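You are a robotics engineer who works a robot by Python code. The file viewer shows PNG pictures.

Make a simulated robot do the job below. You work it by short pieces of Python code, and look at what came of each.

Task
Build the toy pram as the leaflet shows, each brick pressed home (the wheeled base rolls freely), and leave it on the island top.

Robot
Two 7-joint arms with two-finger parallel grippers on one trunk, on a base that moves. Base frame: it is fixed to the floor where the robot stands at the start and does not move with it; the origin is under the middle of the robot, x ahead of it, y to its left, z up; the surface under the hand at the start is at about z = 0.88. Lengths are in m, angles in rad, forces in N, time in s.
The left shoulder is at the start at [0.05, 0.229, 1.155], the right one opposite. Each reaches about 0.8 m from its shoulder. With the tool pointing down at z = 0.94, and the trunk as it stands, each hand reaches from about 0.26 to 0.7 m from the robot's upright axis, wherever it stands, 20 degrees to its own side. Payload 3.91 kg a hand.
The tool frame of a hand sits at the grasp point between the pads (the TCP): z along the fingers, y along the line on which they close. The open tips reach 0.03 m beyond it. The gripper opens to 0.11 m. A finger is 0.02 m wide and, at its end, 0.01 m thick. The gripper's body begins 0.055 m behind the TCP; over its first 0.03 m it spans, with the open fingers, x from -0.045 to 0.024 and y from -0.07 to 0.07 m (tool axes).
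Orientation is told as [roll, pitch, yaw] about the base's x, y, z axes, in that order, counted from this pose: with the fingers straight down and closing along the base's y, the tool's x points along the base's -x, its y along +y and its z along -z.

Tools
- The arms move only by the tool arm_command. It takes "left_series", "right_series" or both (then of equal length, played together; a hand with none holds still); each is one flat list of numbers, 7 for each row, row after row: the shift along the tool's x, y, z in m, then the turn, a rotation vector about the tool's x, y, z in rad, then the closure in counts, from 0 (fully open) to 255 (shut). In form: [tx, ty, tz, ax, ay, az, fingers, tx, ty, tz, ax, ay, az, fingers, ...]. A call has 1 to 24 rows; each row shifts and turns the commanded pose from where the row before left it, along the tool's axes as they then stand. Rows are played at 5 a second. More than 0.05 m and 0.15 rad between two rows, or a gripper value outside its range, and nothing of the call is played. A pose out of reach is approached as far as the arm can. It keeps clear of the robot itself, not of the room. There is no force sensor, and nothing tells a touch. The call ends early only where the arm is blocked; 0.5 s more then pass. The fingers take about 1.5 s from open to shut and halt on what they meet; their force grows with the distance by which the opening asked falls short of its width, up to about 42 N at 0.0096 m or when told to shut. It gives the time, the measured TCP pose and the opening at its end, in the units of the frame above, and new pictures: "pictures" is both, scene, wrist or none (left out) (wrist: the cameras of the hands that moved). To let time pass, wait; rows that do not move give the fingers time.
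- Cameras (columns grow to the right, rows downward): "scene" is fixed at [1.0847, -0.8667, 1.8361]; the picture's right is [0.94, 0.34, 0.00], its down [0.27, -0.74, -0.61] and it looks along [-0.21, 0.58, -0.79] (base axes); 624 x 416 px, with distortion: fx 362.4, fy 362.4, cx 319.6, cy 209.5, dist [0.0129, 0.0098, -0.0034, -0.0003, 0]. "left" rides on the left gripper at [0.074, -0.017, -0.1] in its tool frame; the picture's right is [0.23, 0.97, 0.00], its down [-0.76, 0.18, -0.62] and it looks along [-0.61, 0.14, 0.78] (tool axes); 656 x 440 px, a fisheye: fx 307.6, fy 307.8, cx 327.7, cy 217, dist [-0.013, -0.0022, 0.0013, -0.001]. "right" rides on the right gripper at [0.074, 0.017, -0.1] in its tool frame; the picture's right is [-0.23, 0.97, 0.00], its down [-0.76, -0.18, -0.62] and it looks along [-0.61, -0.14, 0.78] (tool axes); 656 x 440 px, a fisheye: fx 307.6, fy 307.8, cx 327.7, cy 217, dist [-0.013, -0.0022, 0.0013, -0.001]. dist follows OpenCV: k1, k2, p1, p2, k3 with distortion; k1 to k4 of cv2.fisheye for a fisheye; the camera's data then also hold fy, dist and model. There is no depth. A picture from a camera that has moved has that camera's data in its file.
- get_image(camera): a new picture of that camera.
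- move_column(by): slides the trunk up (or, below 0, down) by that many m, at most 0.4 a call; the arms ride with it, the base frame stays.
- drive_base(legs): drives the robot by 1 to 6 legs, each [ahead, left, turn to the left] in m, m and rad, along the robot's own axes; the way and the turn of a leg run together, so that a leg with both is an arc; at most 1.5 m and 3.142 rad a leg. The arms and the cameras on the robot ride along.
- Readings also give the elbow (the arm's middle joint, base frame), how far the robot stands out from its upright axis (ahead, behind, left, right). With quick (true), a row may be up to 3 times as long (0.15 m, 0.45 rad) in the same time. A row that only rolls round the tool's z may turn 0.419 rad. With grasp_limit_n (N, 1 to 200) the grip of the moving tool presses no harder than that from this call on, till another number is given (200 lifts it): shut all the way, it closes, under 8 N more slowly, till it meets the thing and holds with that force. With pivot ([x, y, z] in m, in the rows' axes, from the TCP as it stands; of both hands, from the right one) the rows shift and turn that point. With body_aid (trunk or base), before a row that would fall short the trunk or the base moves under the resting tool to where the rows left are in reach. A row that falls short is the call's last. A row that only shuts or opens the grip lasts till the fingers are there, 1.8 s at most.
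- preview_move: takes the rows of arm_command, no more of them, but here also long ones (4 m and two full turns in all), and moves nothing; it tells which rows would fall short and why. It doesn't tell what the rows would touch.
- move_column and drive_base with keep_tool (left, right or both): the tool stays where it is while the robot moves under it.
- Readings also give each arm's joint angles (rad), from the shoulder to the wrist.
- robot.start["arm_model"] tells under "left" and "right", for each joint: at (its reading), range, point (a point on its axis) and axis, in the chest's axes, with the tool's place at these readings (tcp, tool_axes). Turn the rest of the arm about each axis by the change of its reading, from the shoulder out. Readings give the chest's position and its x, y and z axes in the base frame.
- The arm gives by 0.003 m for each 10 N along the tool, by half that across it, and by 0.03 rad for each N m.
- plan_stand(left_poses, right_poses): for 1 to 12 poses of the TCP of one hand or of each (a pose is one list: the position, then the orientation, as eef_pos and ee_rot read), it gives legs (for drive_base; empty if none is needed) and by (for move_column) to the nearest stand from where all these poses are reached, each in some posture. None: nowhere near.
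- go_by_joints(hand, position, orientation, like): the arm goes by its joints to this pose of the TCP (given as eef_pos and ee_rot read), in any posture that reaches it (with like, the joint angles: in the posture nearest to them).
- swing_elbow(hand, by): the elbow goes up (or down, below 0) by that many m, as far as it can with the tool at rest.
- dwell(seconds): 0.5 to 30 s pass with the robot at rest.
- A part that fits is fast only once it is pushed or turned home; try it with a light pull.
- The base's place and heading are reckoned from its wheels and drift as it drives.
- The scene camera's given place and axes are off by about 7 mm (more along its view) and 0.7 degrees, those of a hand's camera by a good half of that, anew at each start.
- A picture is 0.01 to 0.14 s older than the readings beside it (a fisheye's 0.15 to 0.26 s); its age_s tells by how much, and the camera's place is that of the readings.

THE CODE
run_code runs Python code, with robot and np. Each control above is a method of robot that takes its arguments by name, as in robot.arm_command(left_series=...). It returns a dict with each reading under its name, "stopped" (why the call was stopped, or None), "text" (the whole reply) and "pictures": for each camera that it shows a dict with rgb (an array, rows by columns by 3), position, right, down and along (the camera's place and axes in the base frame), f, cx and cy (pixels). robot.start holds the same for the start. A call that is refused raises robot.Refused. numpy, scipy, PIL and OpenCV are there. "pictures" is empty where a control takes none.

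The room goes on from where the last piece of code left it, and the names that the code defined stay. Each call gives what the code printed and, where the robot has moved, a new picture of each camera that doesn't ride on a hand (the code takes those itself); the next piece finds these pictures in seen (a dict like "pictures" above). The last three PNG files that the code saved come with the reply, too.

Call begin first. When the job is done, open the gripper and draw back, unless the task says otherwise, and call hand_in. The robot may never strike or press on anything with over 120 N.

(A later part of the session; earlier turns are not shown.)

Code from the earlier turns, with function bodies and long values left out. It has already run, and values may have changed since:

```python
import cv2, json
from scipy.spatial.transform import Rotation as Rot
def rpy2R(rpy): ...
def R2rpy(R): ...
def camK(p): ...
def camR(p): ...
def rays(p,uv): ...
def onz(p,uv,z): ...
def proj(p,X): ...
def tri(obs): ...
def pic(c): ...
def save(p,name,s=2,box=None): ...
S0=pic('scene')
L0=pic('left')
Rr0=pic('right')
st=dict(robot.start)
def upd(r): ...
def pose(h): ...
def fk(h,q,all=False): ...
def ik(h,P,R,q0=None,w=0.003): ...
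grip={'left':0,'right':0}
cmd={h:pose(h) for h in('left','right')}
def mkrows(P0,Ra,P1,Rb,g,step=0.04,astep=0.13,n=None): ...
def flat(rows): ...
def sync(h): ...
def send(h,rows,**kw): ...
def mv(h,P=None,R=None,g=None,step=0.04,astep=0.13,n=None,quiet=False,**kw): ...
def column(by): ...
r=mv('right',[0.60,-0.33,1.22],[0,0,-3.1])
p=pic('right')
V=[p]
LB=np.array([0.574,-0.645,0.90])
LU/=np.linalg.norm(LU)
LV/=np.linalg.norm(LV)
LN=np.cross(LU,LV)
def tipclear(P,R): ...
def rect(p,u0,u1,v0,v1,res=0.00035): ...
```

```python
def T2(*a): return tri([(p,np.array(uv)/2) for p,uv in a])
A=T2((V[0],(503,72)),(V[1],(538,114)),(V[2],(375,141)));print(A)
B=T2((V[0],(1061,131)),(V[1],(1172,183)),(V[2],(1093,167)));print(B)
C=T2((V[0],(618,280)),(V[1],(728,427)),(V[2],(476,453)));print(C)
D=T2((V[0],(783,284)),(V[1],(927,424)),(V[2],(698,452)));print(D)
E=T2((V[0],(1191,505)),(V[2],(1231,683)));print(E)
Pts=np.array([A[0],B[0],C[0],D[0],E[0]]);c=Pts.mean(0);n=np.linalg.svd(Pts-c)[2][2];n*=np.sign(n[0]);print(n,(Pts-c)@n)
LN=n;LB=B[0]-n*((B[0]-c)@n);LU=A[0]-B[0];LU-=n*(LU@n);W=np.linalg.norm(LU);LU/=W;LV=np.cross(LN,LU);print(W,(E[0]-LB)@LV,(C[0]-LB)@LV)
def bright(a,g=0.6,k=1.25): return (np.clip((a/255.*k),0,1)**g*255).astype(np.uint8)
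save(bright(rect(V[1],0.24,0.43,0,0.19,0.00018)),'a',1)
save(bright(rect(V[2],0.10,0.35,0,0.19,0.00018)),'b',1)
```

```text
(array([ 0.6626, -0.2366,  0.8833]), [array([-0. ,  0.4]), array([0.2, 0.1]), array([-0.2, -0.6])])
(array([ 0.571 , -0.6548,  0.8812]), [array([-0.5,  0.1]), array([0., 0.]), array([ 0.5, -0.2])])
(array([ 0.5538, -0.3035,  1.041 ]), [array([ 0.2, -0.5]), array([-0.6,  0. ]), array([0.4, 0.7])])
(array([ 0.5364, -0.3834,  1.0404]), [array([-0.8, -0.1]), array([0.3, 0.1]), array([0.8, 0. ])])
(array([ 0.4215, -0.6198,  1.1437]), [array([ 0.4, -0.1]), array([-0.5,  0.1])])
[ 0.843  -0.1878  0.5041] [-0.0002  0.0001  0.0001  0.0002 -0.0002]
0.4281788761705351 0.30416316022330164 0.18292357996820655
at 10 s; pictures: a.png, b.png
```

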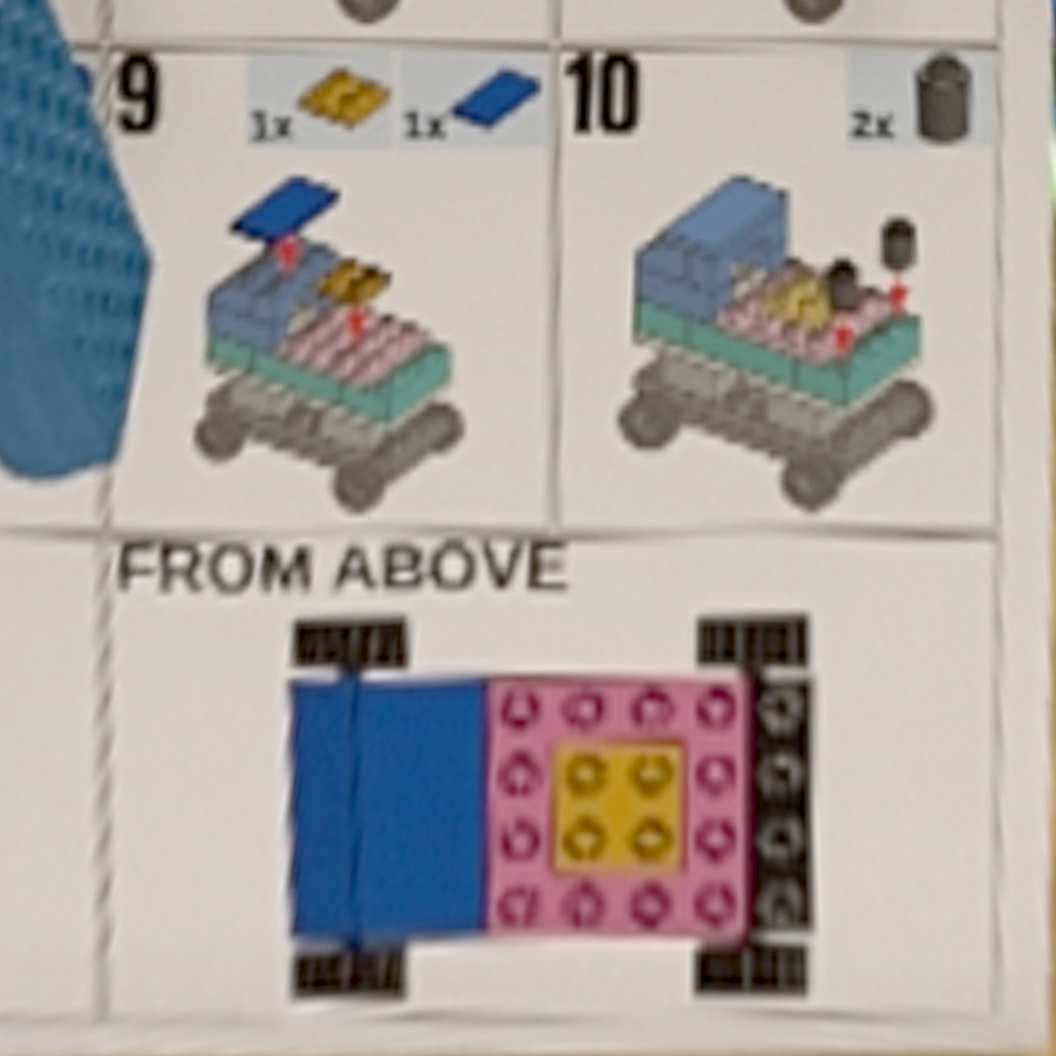

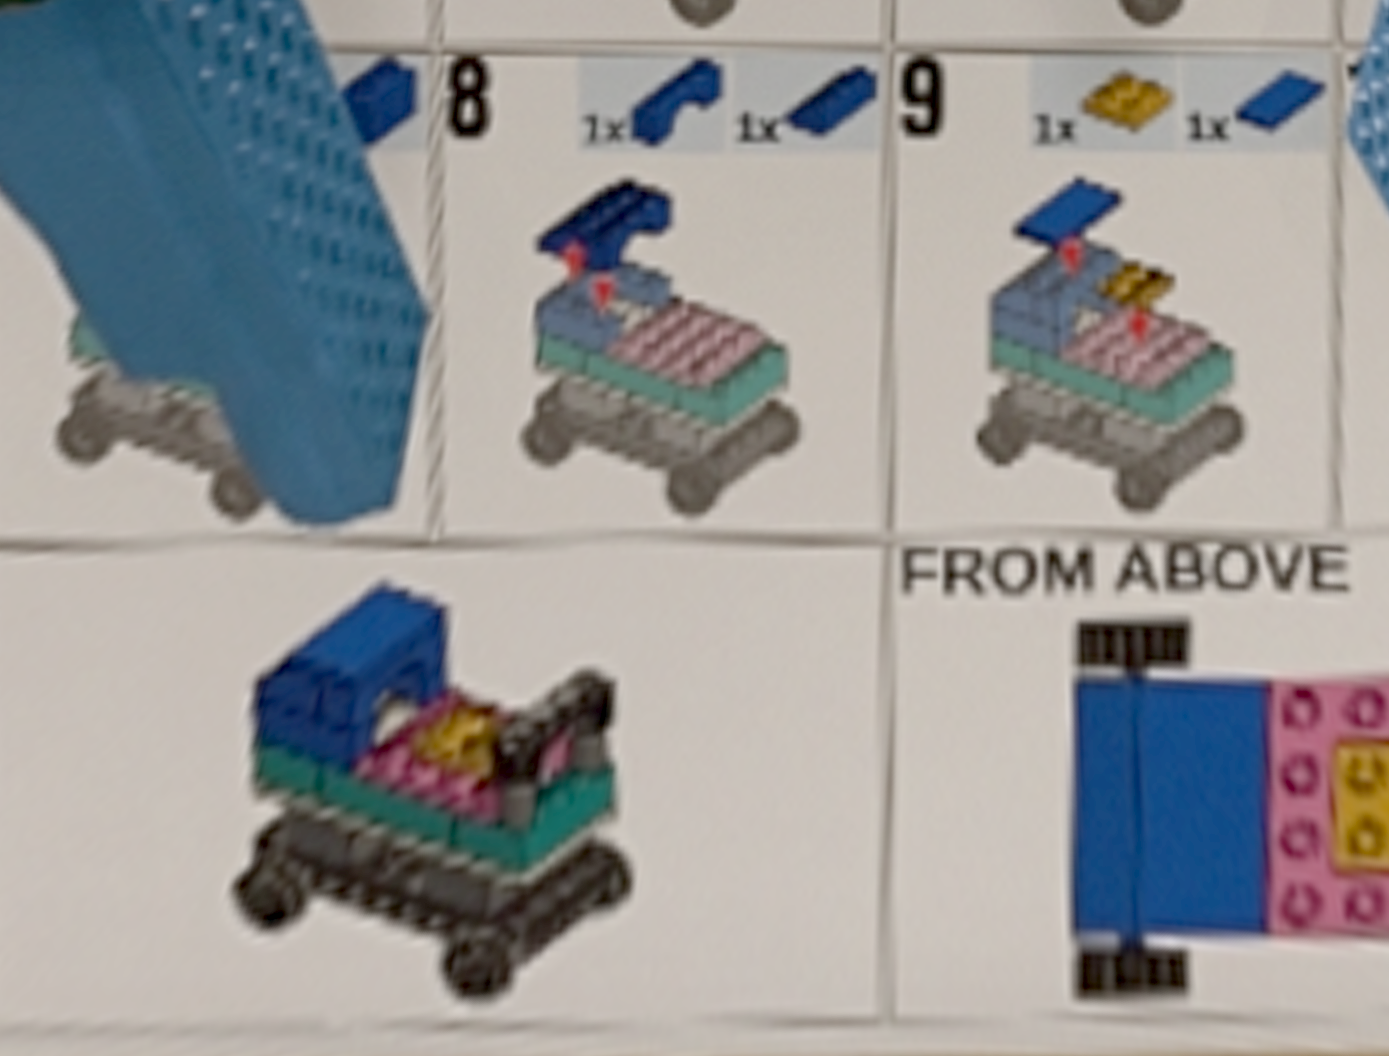

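```python
for P in [[0.595,-0.45,1.08],[0.565,-0.54,1.08]]:
    R=rpy2R([0,0,-3.14]); print(P,tipclear(np.array(P),R),ik('right',np.array(P),R))
for P in [[0.598,-0.46,1.09],[0.565,-0.55,1.10]]:
    R=rpy2R([0,0,-3.14]); print(P,tipclear(np.array(P),R),ik('right',np.array(P),R))
    mv('right',P,[0,0,-3.14]); V.append(pic('right'))
save(bright(rect(V[3],0.08,0.27,0,0.19,0.00018)),'a',1)
save(bright(rect(V[4],0.0,0.19,0,0.19,0.00018)),'b',1)
```

```text
[0.595, -0.45, 1.08] (np.float64(0.04620604510908807), np.float64(1.05)) (array([ 1.711 ,  0.6959, -2.0165,  0.6846, -1.2246,  1.4346, -0.0607]), np.float64(2.6822740822868357e-05))
[0.565, -0.54, 1.08] (np.float64(0.037820207872020624), np.float64(1.05)) (array([ 1.6741,  0.7658, -2.0083,  0.4895, -1.2113,  1.4684, -0.3127]), np.float64(0.00010105654868614326))
[0.598, -0.46, 1.09] (np.float64(0.05565423181437633), np.float64(1.06)) (array([ 1.7096,  0.6714, -2.0096,  0.6002, -1.2171,  1.4662, -0.1153]), np.float64(5.078573993291004e-05))
right at [ 0.5932 -0.4625  1.0898] err mm [-4.8 -2.5 -0.2] rot err [0.004 0.002 0.002] open 0.1098
[0.565, -0.55, 1.1] (np.float64(0.049780645593492844), np.float64(1.07)) (array([ 1.6839,  0.7288, -1.9904,  0.378 , -1.22  ,  1.5248, -0.3784]), np.float64(0.00010697065989245741))
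right at [ 0.5611 -0.5514  1.099 ] err mm [-3.9 -1.4 -1. ] rot err [0.004 0.002 0.002] open 0.1098
at 13 s; pictures: scene, a.png, b.png
```

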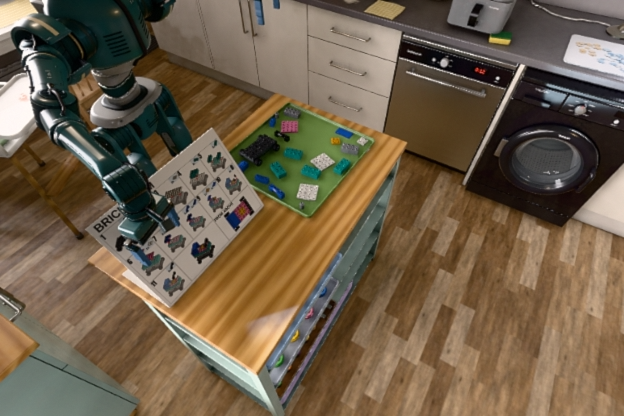

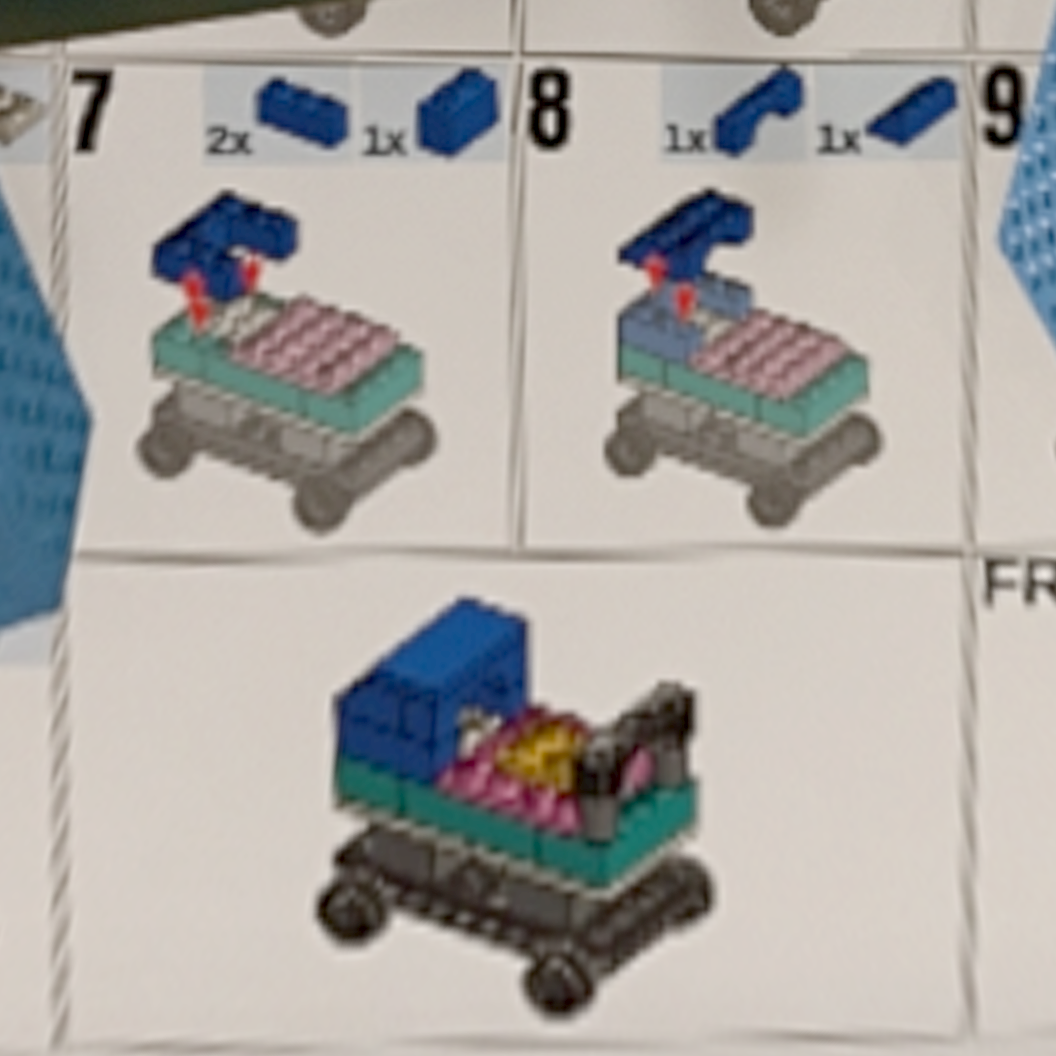

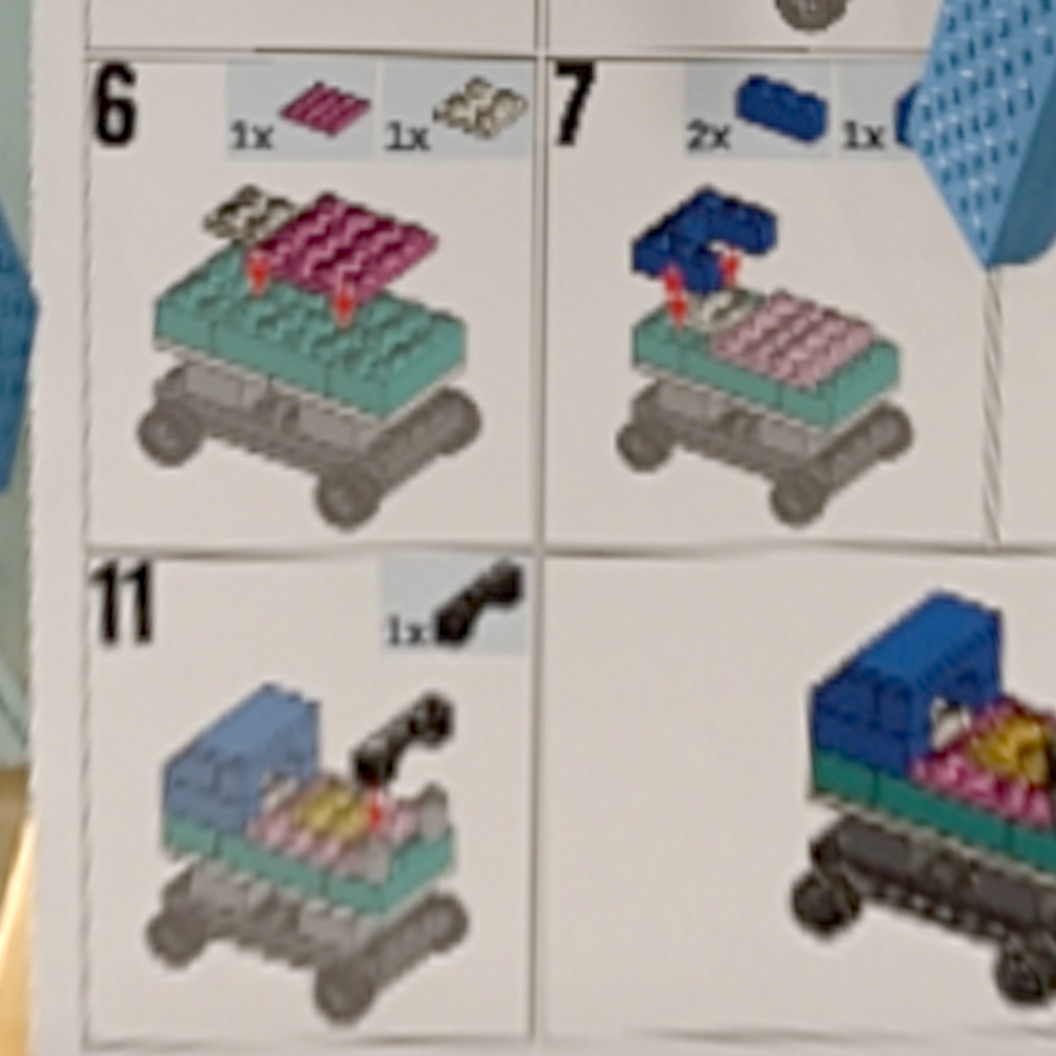

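```python
for P in [[0.505,-0.54,1.175],[0.525,-0.45,1.175],[0.545,-0.36,1.175],[0.562,-0.28,1.175]]:
    R=rpy2R([0,0,-3.14]); print(P,tipclear(np.array(P),R),ik('right',np.array(P),R))
    mv('right',P,[0,0,-3.14]); V.append(pic('right'))
save(bright(rect(V[5],0.0,0.19,0.17,0.30,0.00016)),'a',1)
save(bright(rect(V[6],0.08,0.27,0.17,0.30,0.00016)),'b',1)
save(bright(rect(V[8],0.24,0.43,0.17,0.30,0.00016)),'c',1)
```

```text
[0.505, -0.54, 1.175] (np.float64(0.035133120611141065), np.float64(1.145)) (array([ 1.9846,  1.0458, -1.984 ,  0.972 , -1.3747,  1.6442, -0.1106]), np.float64(7.745370785526453e-05))
right at [ 0.5036 -0.5374  1.1738] err mm [-1.4  2.6 -1.2] rot err [-0.     0.001  0.002] open 0.1098
[0.525, -0.45, 1.175] (np.float64(0.03508928422451733), np.float64(1.145)) (array([ 2.0386,  0.9564, -2.0605,  1.1579, -1.291 ,  1.5886,  0.137 ]), np.float64(1.977616898243551e-05))
right at [ 0.5222 -0.4497  1.1745] err mm [-2.8  0.3 -0.5] rot err [-0.     0.002  0.002] open 0.1098
[0.545, -0.36, 1.175] (np.float64(0.03504544783789356), np.float64(1.145)) (array([ 2.0018,  0.8225, -2.0092,  1.2341, -1.2616,  1.5624,  0.3447]), np.float64(1.0245169963348054e-05))
right at [ 0.5419 -0.3598  1.1747] err mm [-3.1  0.2 -0.3] rot err [0.002 0.002 0.001] open 0.1098
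[0.562, -0.28, 1.175] (np.float64(0.034350840879052026), np.float64(1.145)) (array([ 1.9842,  0.6557, -1.9993,  1.2265, -1.2099,  1.5302,  0.4914]), np.float64(8.04262394659023e-06))
right at [ 0.559  -0.2789  1.1733] err mm [-3.   1.1 -1.7] rot err [-0.     0.002  0.001] open 0.1098
at 17 s; pictures: scene, a.png, b.png, c.png
```

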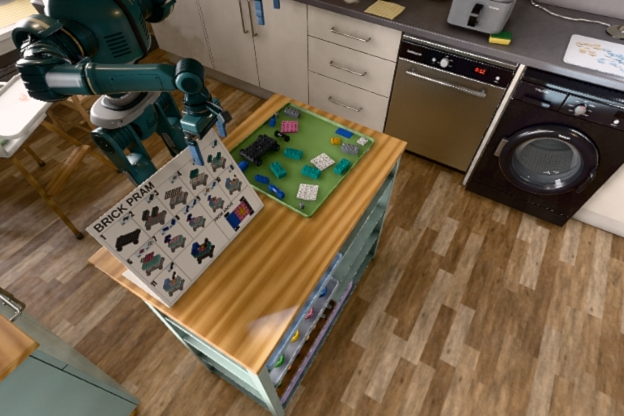

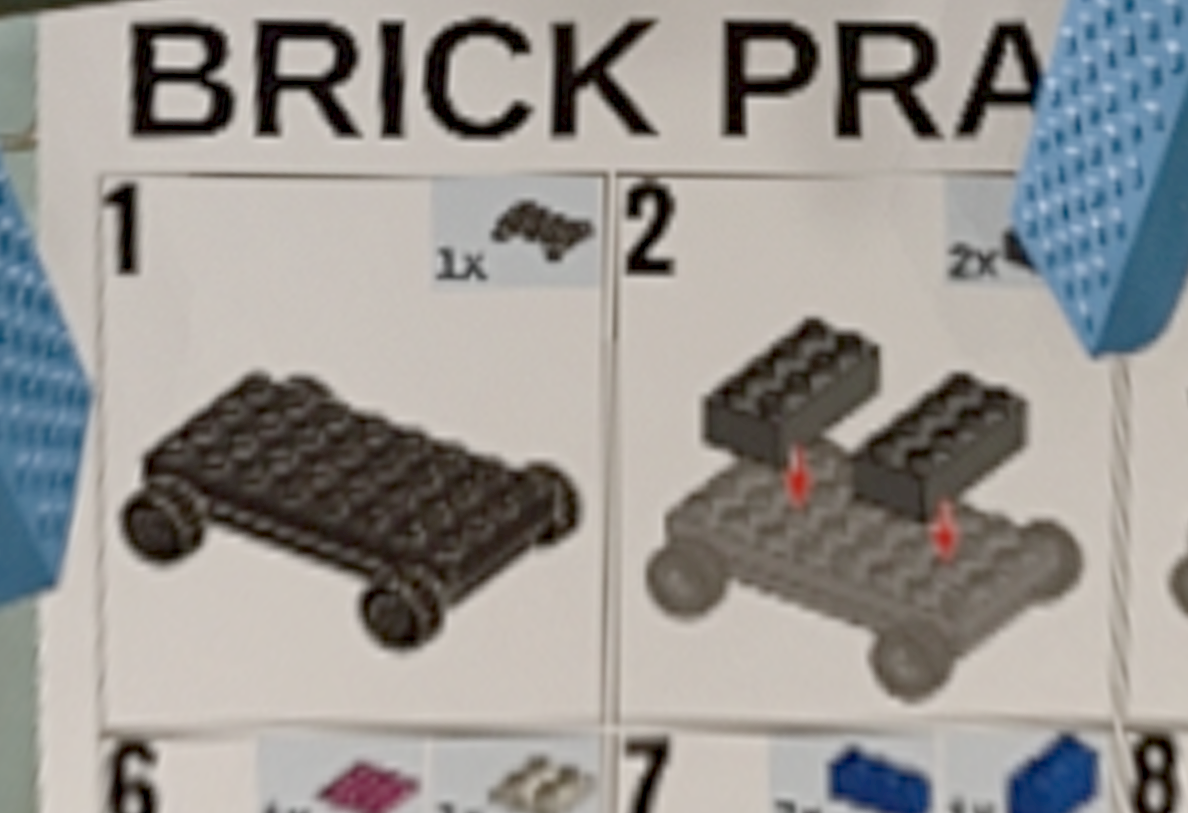

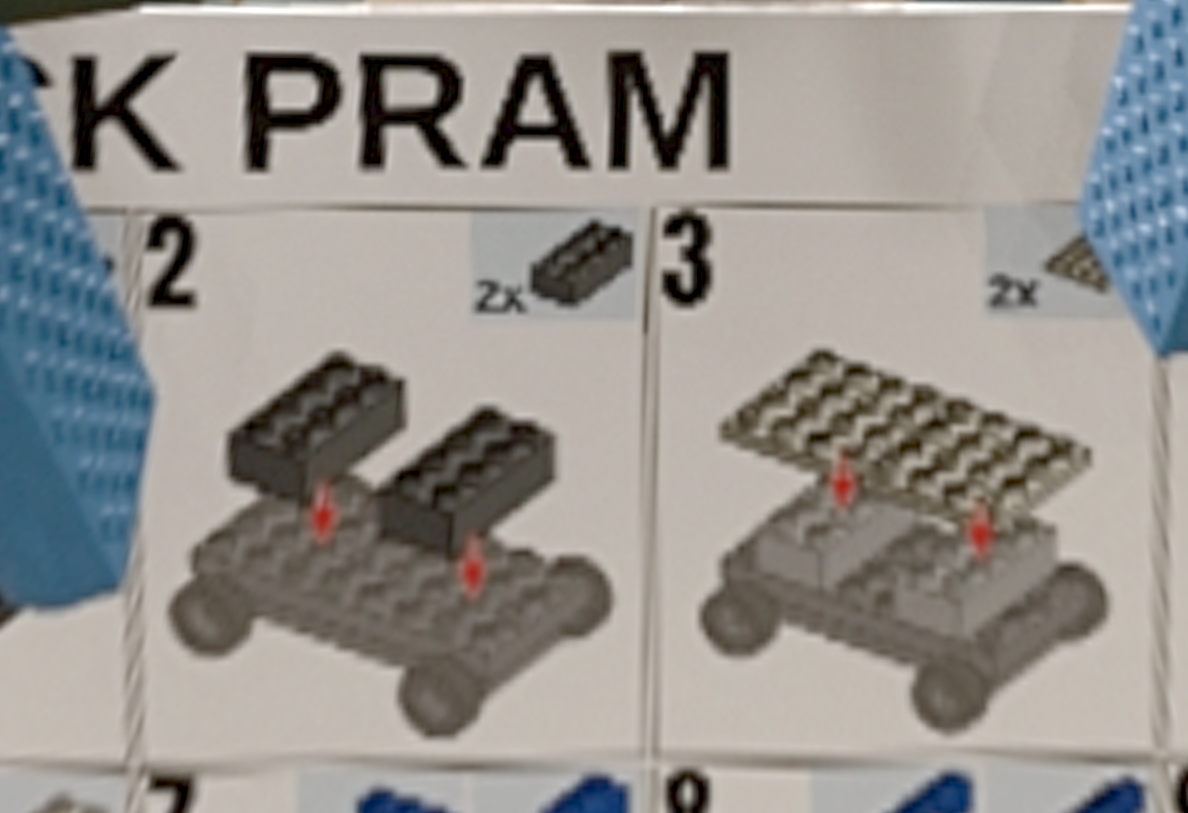

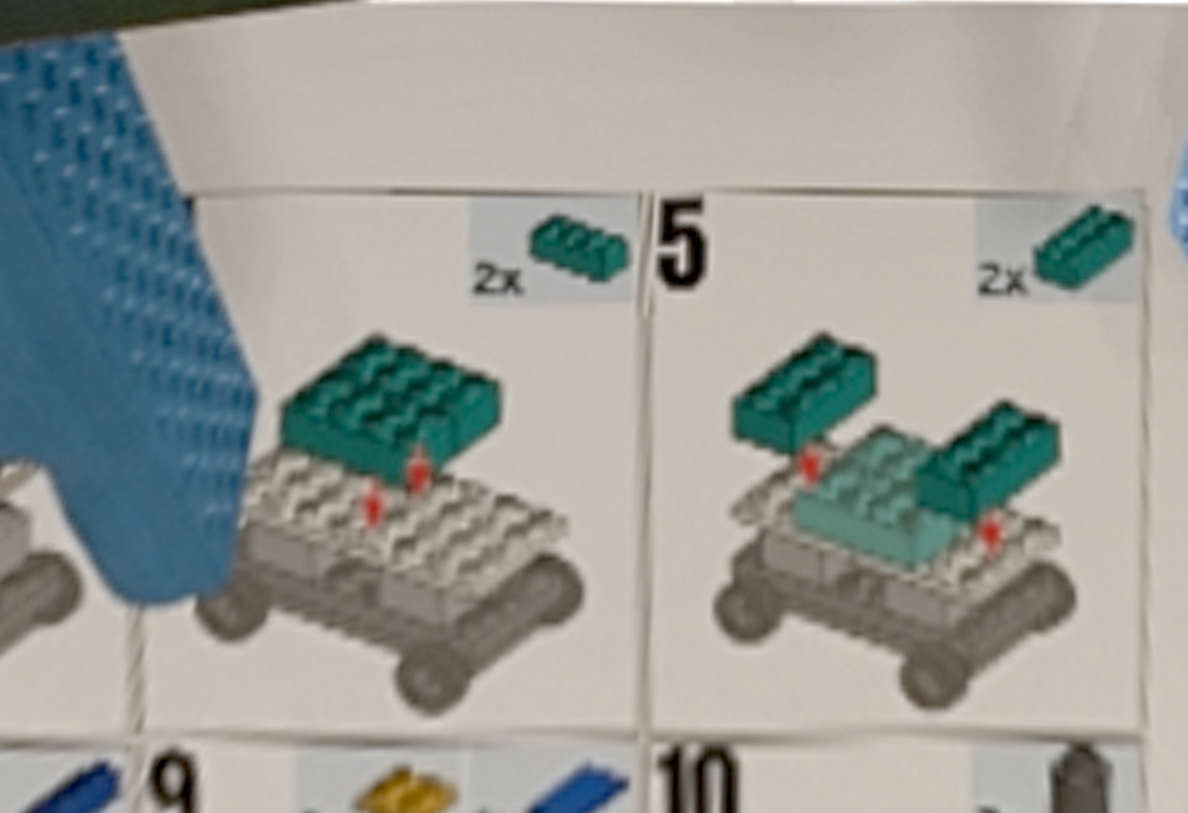

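```python
save(bright(rect(V[7],0.16,0.35,0.17,0.30,0.00016)),'a',1)
save(bright(rect(V[3],0.09,0.26,0.09,0.185,0.00012),0.5),'b',1)
save(bright(rect(V[4],0.01,0.18,0.09,0.185,0.00012),0.5),'c',1)
```

```text
at 17 s; pictures: a.png, b.png, c.png
```

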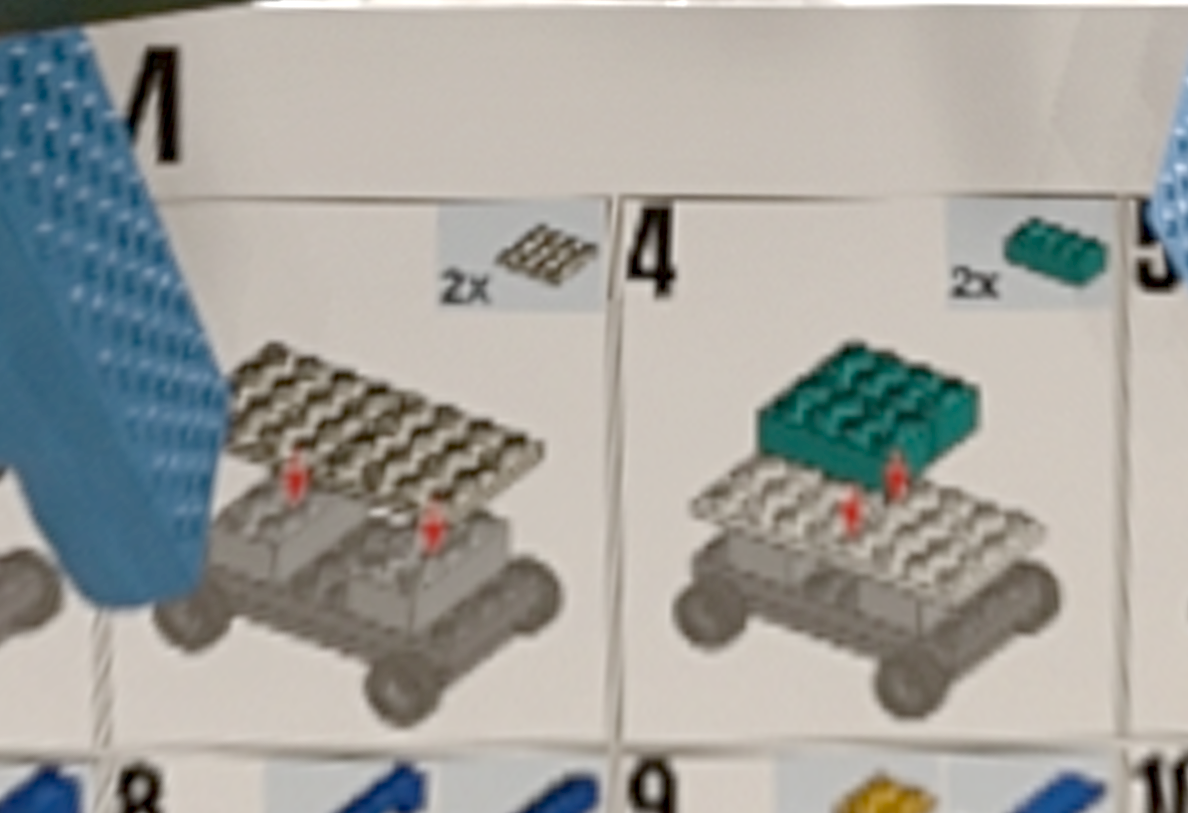

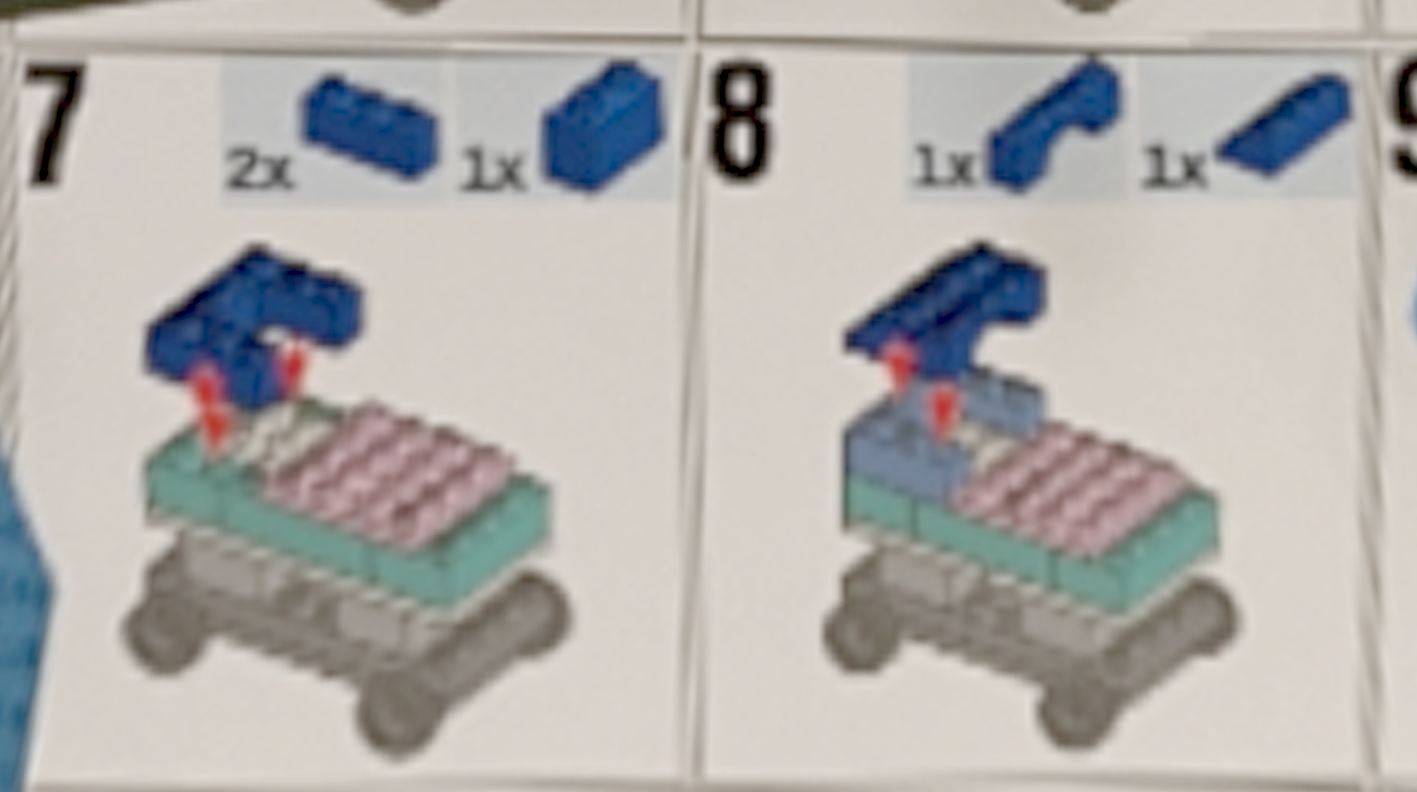

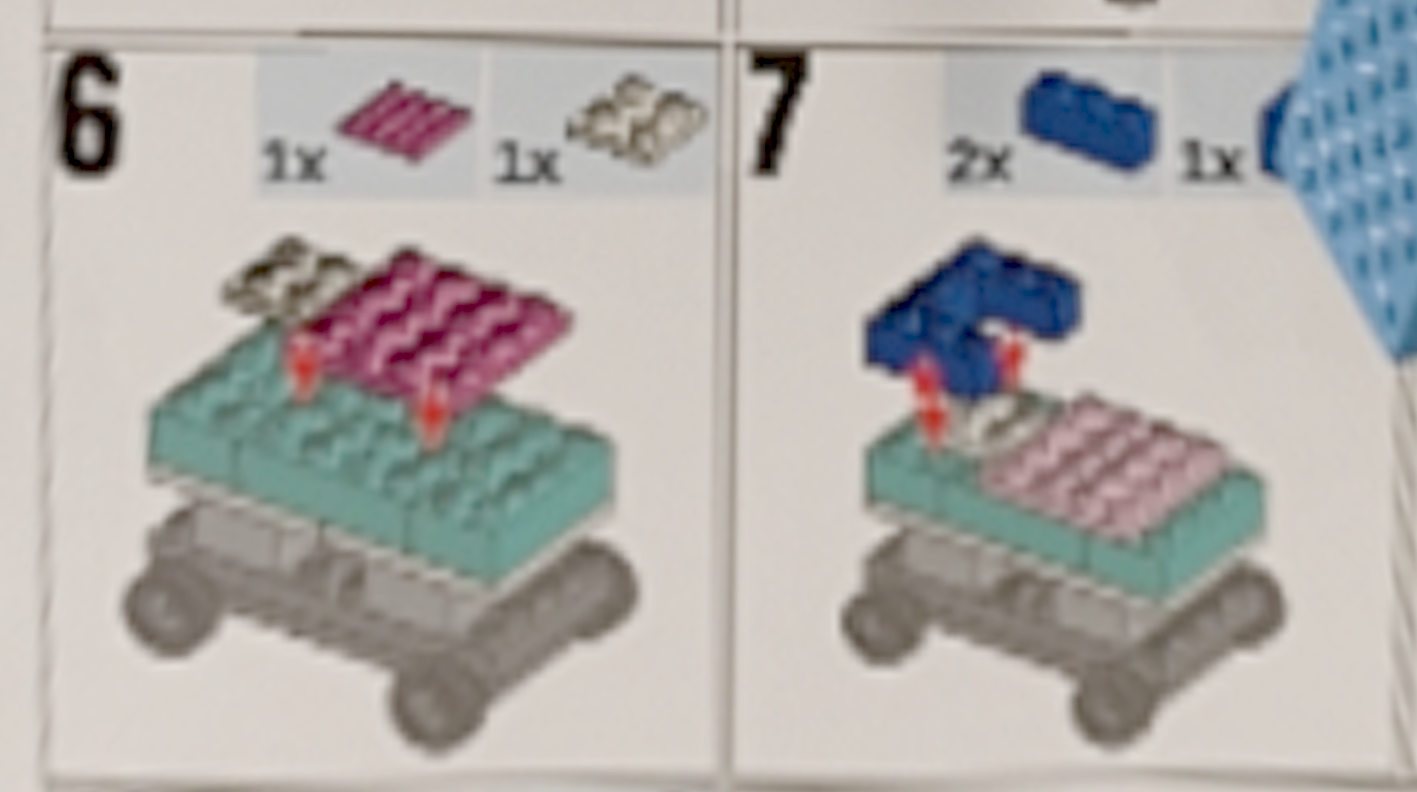

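```python
mv('right',[0.55,-0.26,1.25],[0,0,-3.1])
r=mv('right',[0.36,-0.12,1.25],[0,0,-3.1]); 
p=pic('right'); save(bright(p['rgb'],0.7,1),'a'); PB=p
r=mv('right',[0.28,-0.12,1.25],[0,0,-1.75]); 
p=pic('right'); save(bright(p['rgb'],0.7,1),'b'); PB2=p
print(r['text'])
```

```text
right at [ 0.5469 -0.2582  1.2443] err mm [-3.1  1.8 -5.7] rot err [0.002 0.    0.002] open 0.1098
right at [ 0.3583 -0.1192  1.251 ] err mm [-1.7  0.8  1. ] rot err [-0.002 -0.001  0.001] open 0.1098
right at [ 0.2782 -0.1207  1.2499] err mm [-1.8 -0.7 -0.1] rot err [-0.002 -0.003  0.002] open 0.1098
time: 22.0
left_eef_pos: [0.5031, 0.236, 1.2964]
left_ee_rot: [0.0, 0.001, 0.0]
left_opening: 0.1097
left_joint angles: [1.885, 0.668, -1.368, 1.353, -1.398, 2.005, -2.393]
left_elbow: [0.2917, 0.4045, 1.3582]
right_eef_pos: [0.2782, -0.1207, 1.2499]
right_ee_rot: [0.003, -0.001, -1.748]
right_opening: 0.1098
right_joint angles: [2.192, 0.719, -1.562, 2.239, -0.948, 1.607, 0.14]
right_elbow: [0.2503, -0.4212, 1.4191]
right joints allow a turn about the tool's z of: [3.316, -3.316]
trunk travel left (down, up): [-0.495, 0.008]
robot x, y, heading: [0.0041, -0.0009, 0.002]
stands out: [0.552, 0.295, 0.473, 0.476]
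chest position: [-0.0005, -0.0003, 1.2748]
chest axes: [[1.0, 0.0, 0.0001], [0.0, 1.0, 0.0], [-0.0001, 0.0, 1.0]]
at 22 s; pictures: scene, a.png, b.png
```

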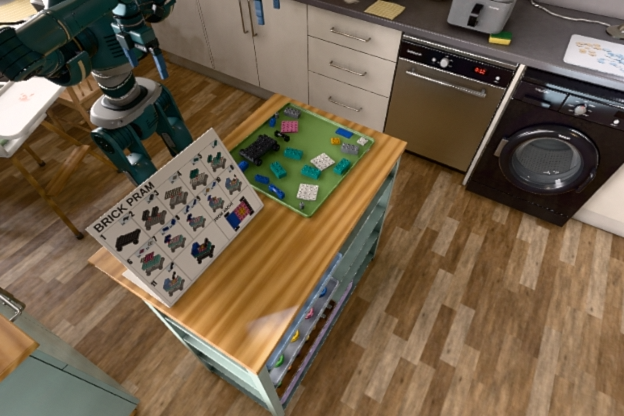

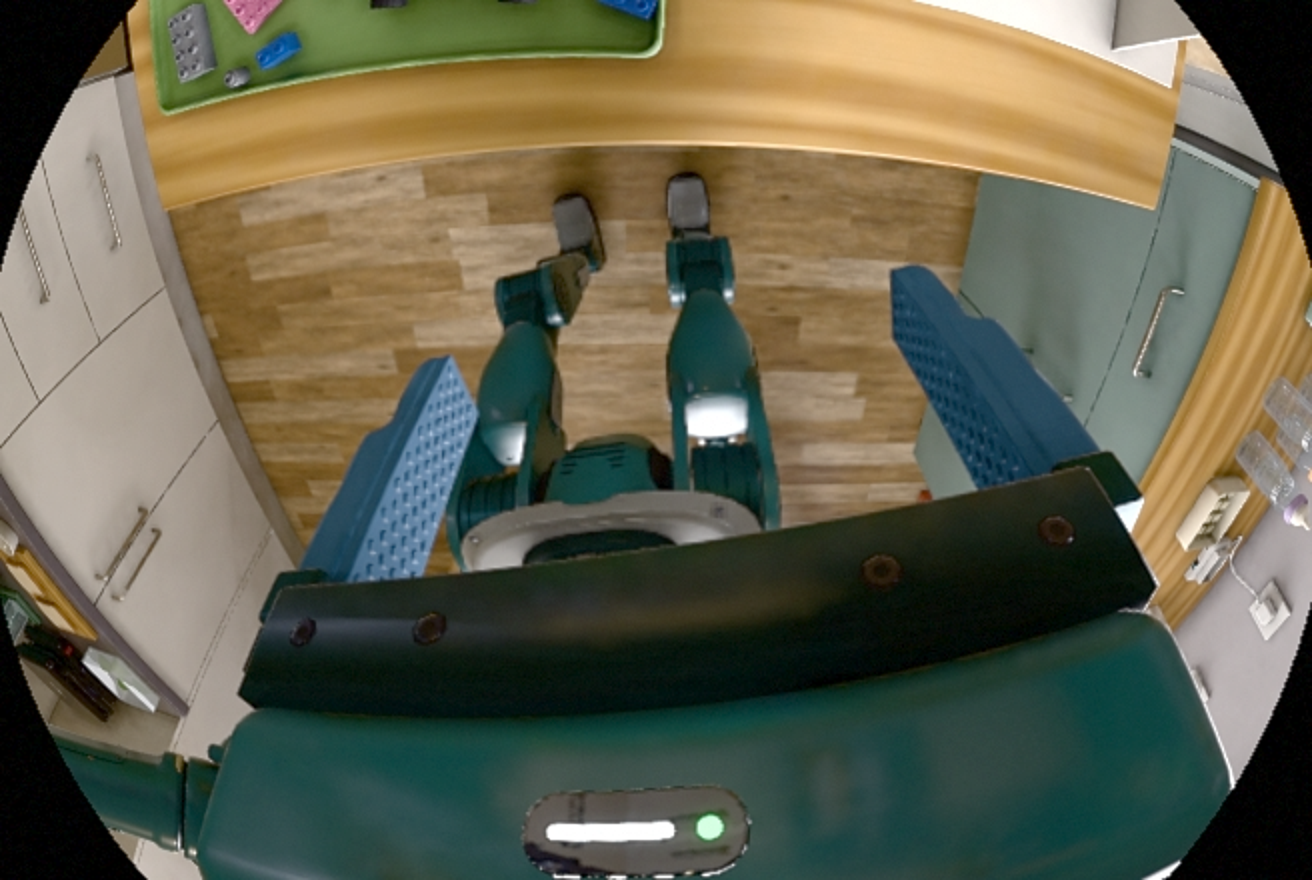

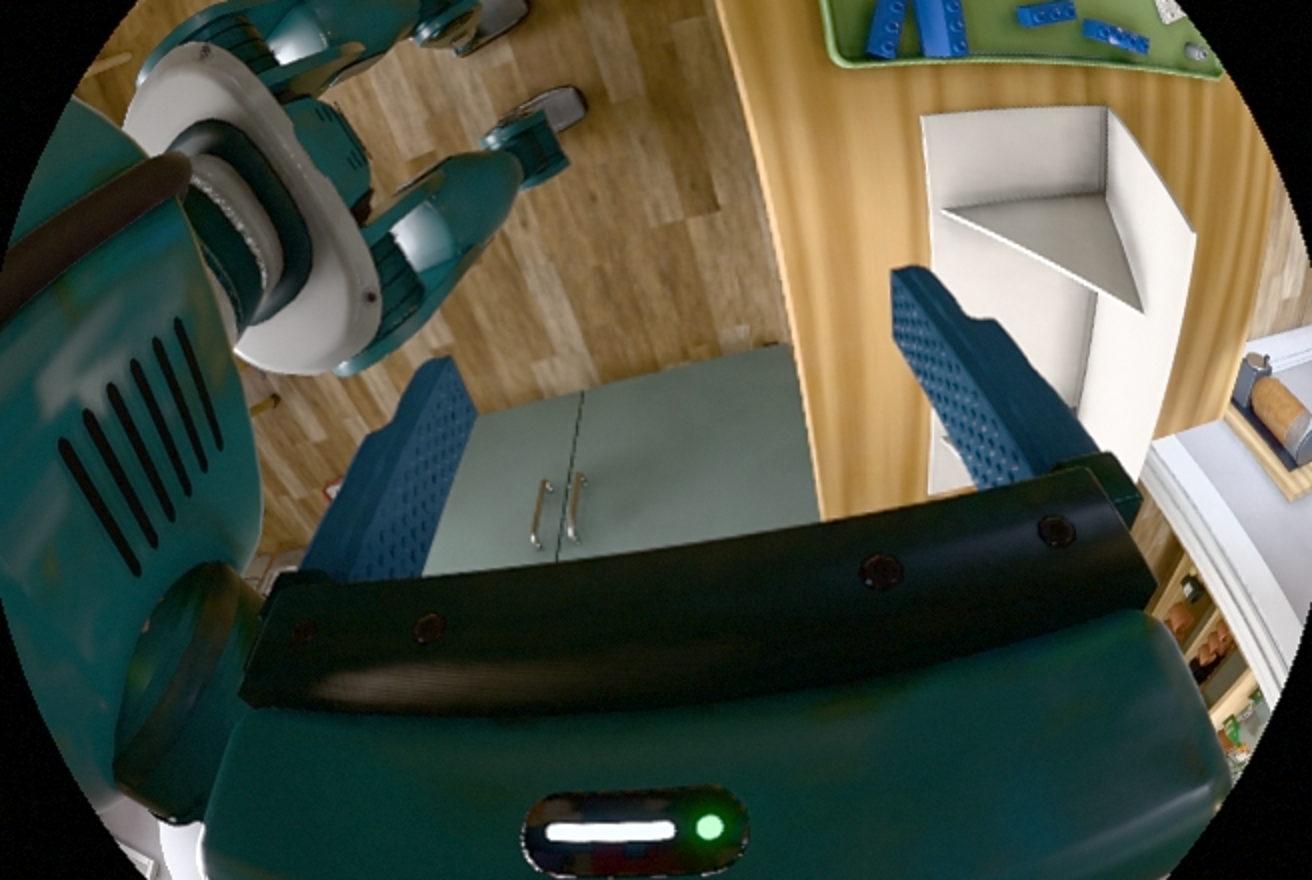

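```python
print('toes',onz(PB,np.array([[688,173],[571,195]])/2,0.02),onz(PB2,np.array([[585,103],[527,8]])/2,0.02))
print('knee',T2((PB,(700,240)),(PB2,(555,135))))
print('knee2',T2((PB,(703,292)),(PB2,(512,170))))
print('edge',onz(PB,np.array([[168,210],[650,146],[1155,208]])/2,0.88))
print('tray',onz(PB,np.array([[160,110],[662,55]])/2,0.9))
print('stand',onz(PB2,np.array([[921,116],[1108,107]])/2,0.883))
```

```text
toes [[ 0.0967 -0.1401  0.02  ]
 [ 0.0975  0.1215  0.02  ]] [[ 0.1096 -0.1536  0.02  ]
 [ 0.0924  0.0928  0.02  ]]
knee (array([ 0.136 , -0.1357,  0.5546]), [array([-0.6, -0.1]), array([0. , 0.7])])
knee2 (array([ 0.0985, -0.1341,  0.6535]), [array([2. , 1.3]), array([ 0.7, -2.4])])
edge [[ 0.4288  0.3487  0.88  ]
 [ 0.3413 -0.1109  0.88  ]
 [ 0.2544 -0.596   0.88  ]]
tray [[ 0.5198  0.2916  0.9   ]
 [ 0.411  -0.133   0.9   ]]
stand [[ 0.4784 -0.1839  0.883 ]
 [ 0.6699 -0.2145  0.883 ]]
at 22 s; pictures: none, as the robot has not moved
```

```python
mv('right',[0.36,-0.16,1.29],[0,0,-0.9])
r=upd(robot.drive_base(legs=[[0,0,-0.185],[0,0.22,0],[0.10,0,0]]))
print(r['text'])
for h in cmd: sync(h)
r=upd(robot.dwell(seconds=1.0)); print(r['text'])
save(pic('left'),'a');save(pic('right'),'b')
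```

```text
right at [ 0.358  -0.1615  1.2906] err mm [-2.  -1.5  0.6] rot err [ 0.003  0.003 -0.002] open 0.1098
time: 28.1
left_eef_pos: [0.6751, 0.3194, 1.2952]
left_ee_rot: [0.001, 0.001, -0.194]
left_opening: 0.1097
left_joint angles: [1.887, 0.667, -1.368, 1.351, -1.398, 2.007, -2.393]
left_elbow: [0.4973, 0.5265, 1.3578]
right_eef_pos: [0.4564, -0.0425, 1.289]
right_ee_rot: [-0.001, 0.003, -1.098]
right_opening: 0.1098
right_joint angles: [2.084, 0.766, -1.48, 1.943, -1.045, 1.836, -0.972]
right_elbow: [0.3037, -0.286, 1.3914]
trunk travel left (down, up): [-0.494, 0.009]
robot x, y, heading: [0.136, 0.186, -0.201]
stands out: [0.553, 0.295, 0.473, 0.491]
chest position: [0.1364, 0.1849, 1.2733]
chest axes: [[0.9811, -0.1937, -0.0008], [0.1937, 0.9811, 0.0], [0.0008, -0.0001, 1.0]]
time: 29.1
left_eef_pos: [0.6747, 0.3195, 1.2956]
left_ee_rot: [0.001, 0.001, -0.194]
left_opening: 0.1097
left_joint angles: [1.885, 0.667, -1.368, 1.351, -1.398, 2.007, -2.393]
left_elbow: [0.4973, 0.5265, 1.3578]
right_eef_pos: [0.456, -0.0425, 1.2893]
right_ee_rot: [0.0, 0.003, -1.098]
right_opening: 0.1098
right_joint angles: [2.084, 0.768, -1.48, 1.943, -1.045, 1.836, -0.972]
right_elbow: [0.3037, -0.286, 1.3914]
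trunk travel left (down, up): [-0.494, 0.009]
robot x, y, heading: [0.1364, 0.1859, -0.201]
stands out: [0.552, 0.295, 0.473, 0.491]
chest position: [0.136, 0.1849, 1.2733]
chest axes: [[0.9811, -0.1937, 0.0], [0.1937, 0.9811, 0.0], [0.0, 0.0, 1.0]]
at 29 s; pictures: scene, a.png, b.png
```

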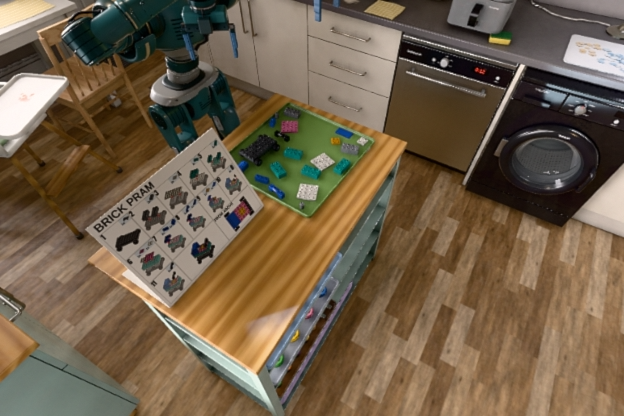

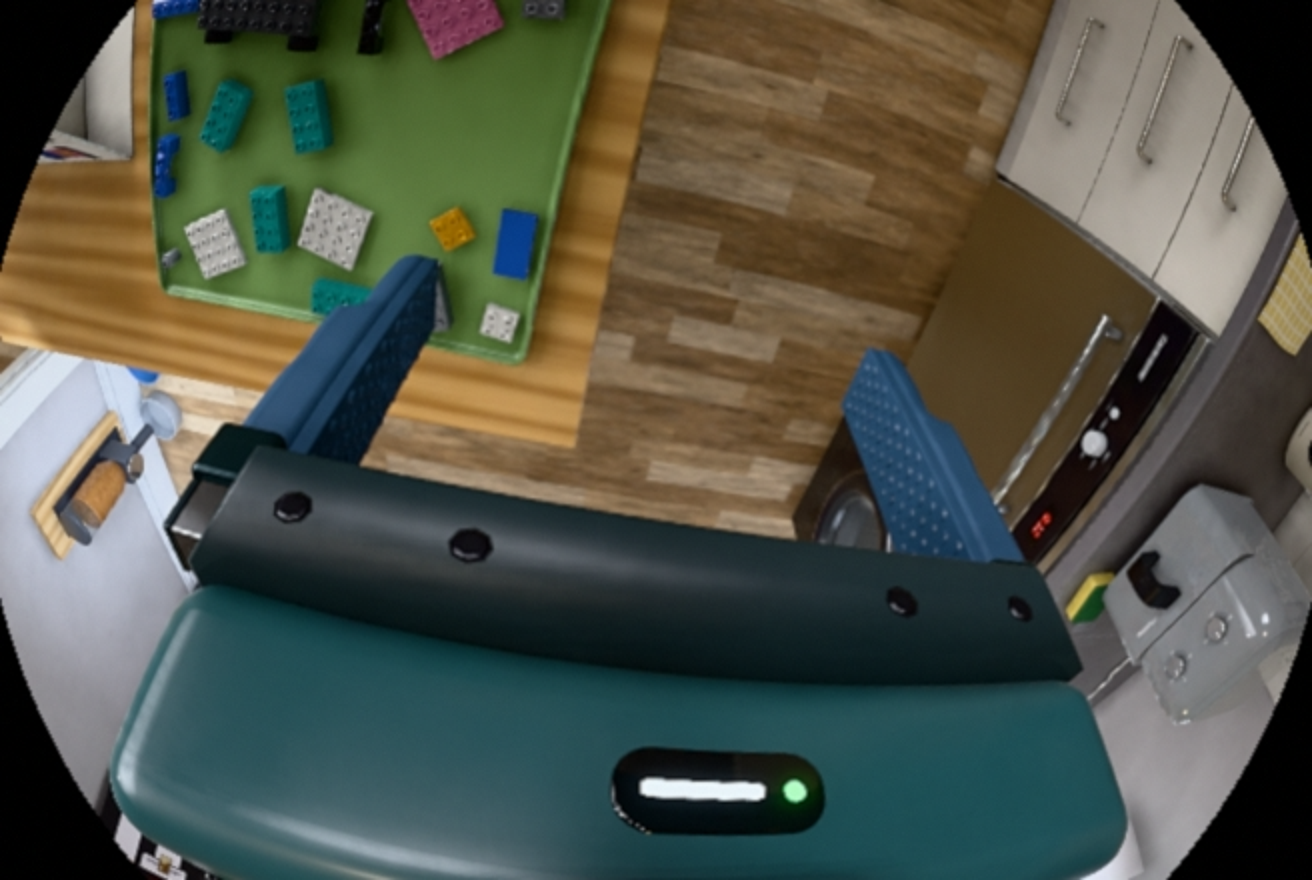

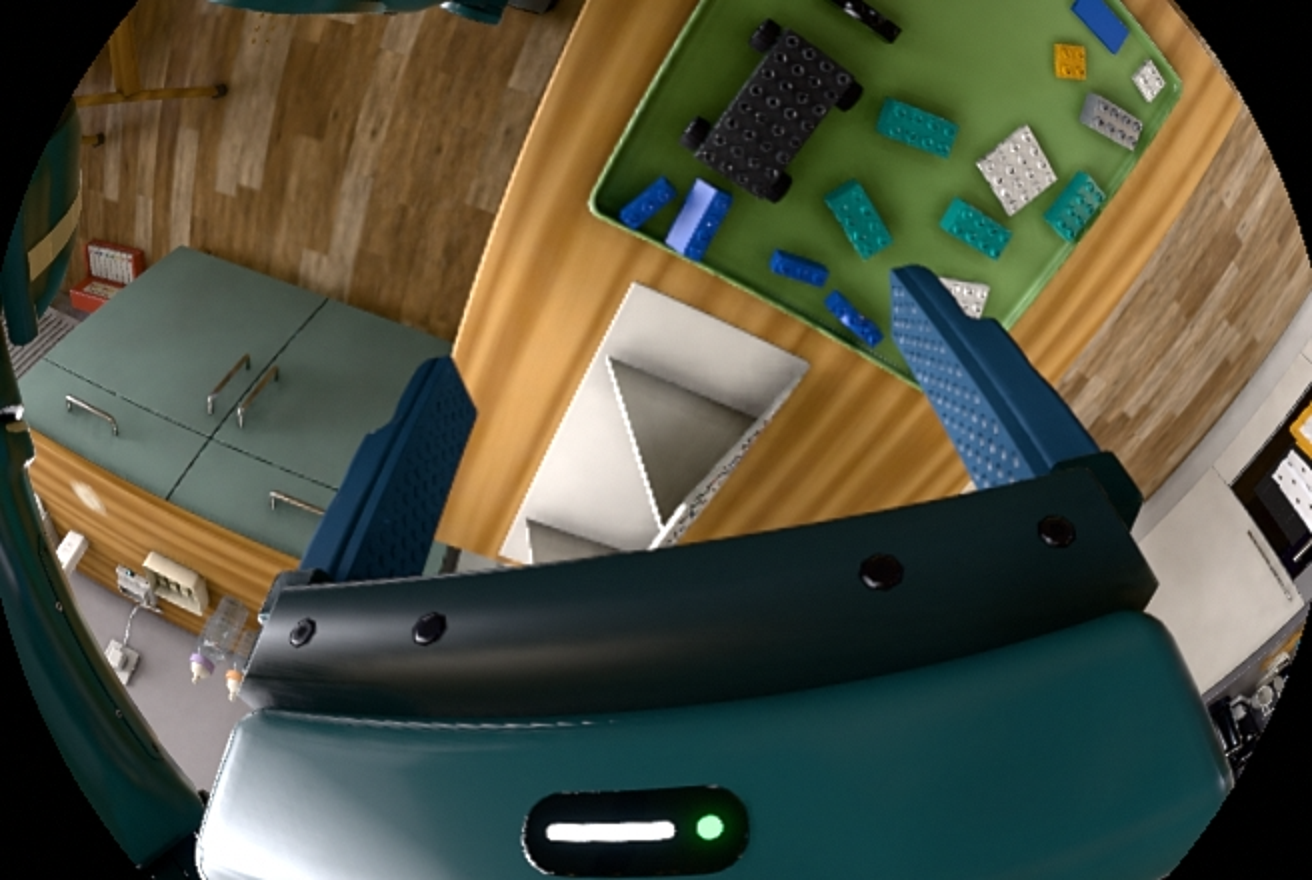

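```python
HD=-0.195
mv('right',[0.40,-0.10,1.29],[0,0,-0.6])
mv('left',[0.60,0.17,1.10],[0,0,HD])
mv('left',[0.61,0.165,0.98],[0,0,HD])
for i in range(4):
    r=upd(robot.dwell(seconds=0.5)); print(st['time'],st['left_eef_pos'],st['left_ee_rot'],st['chest position'])
for i in range(4):
    r=mv('left'); print(st['time'])
p=pic('left'); save(p,'a'); print({k:v for k,v in p.items() if k!='rgb'})
r=robot.get_image(camera='left'); print(r.keys()); print(r['text'])
```

```text
right at [ 0.3989 -0.1     1.2889] err mm [-1.1  0.  -1.1] rot err [0.003 0.006 0.003] open 0.1098
left at [0.6005 0.167  1.1002] err mm [ 0.5 -3.   0.2] rot err [0.001 0.001 0.001] open 0.1097
left at [0.6118 0.1647 0.9802] err mm [ 1.8 -0.3  0.2] rot err [ 0.001  0.002 -0.001] open 0.1097
34.0 [0.6117, 0.1651, 0.9812] [0.001, 0.001, -0.194] [0.1359, 0.1851, 1.2746]
34.5 [0.6118, 0.1652, 0.9813] [0.001, 0.001, -0.194] [0.1359, 0.1851, 1.2746]
35.0 [0.6118, 0.1652, 0.9813] [0.001, 0.001, -0.194] [0.1359, 0.1851, 1.2746]
35.5 [0.6118, 0.1651, 0.9813] [0.001, 0.001, -0.194] [0.1359, 0.1851, 1.2746]
left at [0.6118 0.1651 0.9813] err mm [1.8 0.1 1.3] rot err [0.001 0.001 0.001] open 0.1097
35.8
left at [0.6118 0.1651 0.9813] err mm [1.8 0.1 1.3] rot err [0.001 0.001 0.001] open 0.1097
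36.1
left at [0.6118 0.1651 0.9813] err mm [1.8 0.1 1.3] rot err [0.001 0.001 0.001] open 0.1097
36.4
left at [0.6118 0.1651 0.9813] err mm [1.8 0.1 1.3] rot err [0.001 0.001 0.001] open 0.1097
36.7
{'position': array([0.5365, 0.1622, 1.0812]), 'right': array([-0.0361,  0.9994, -0.0013]), 'down': array([0.7812, 0.0291, 0.6236]), 'along': array([ 0.6232,  0.0215, -0.7818]), 'f': 307.6, 'cx': 327.7, 'cy': 217.0, 'fy': 307.8, 'dist': array([-0.013 , -0.0022,  0.0013, -0.001 ]), 'model': 'fisheye', 'age_s': 0.164}
dict_keys(['stopped', 'text', 'taken', 'pictures'])
taken
at 37 s; pictures: scene, a.png
```

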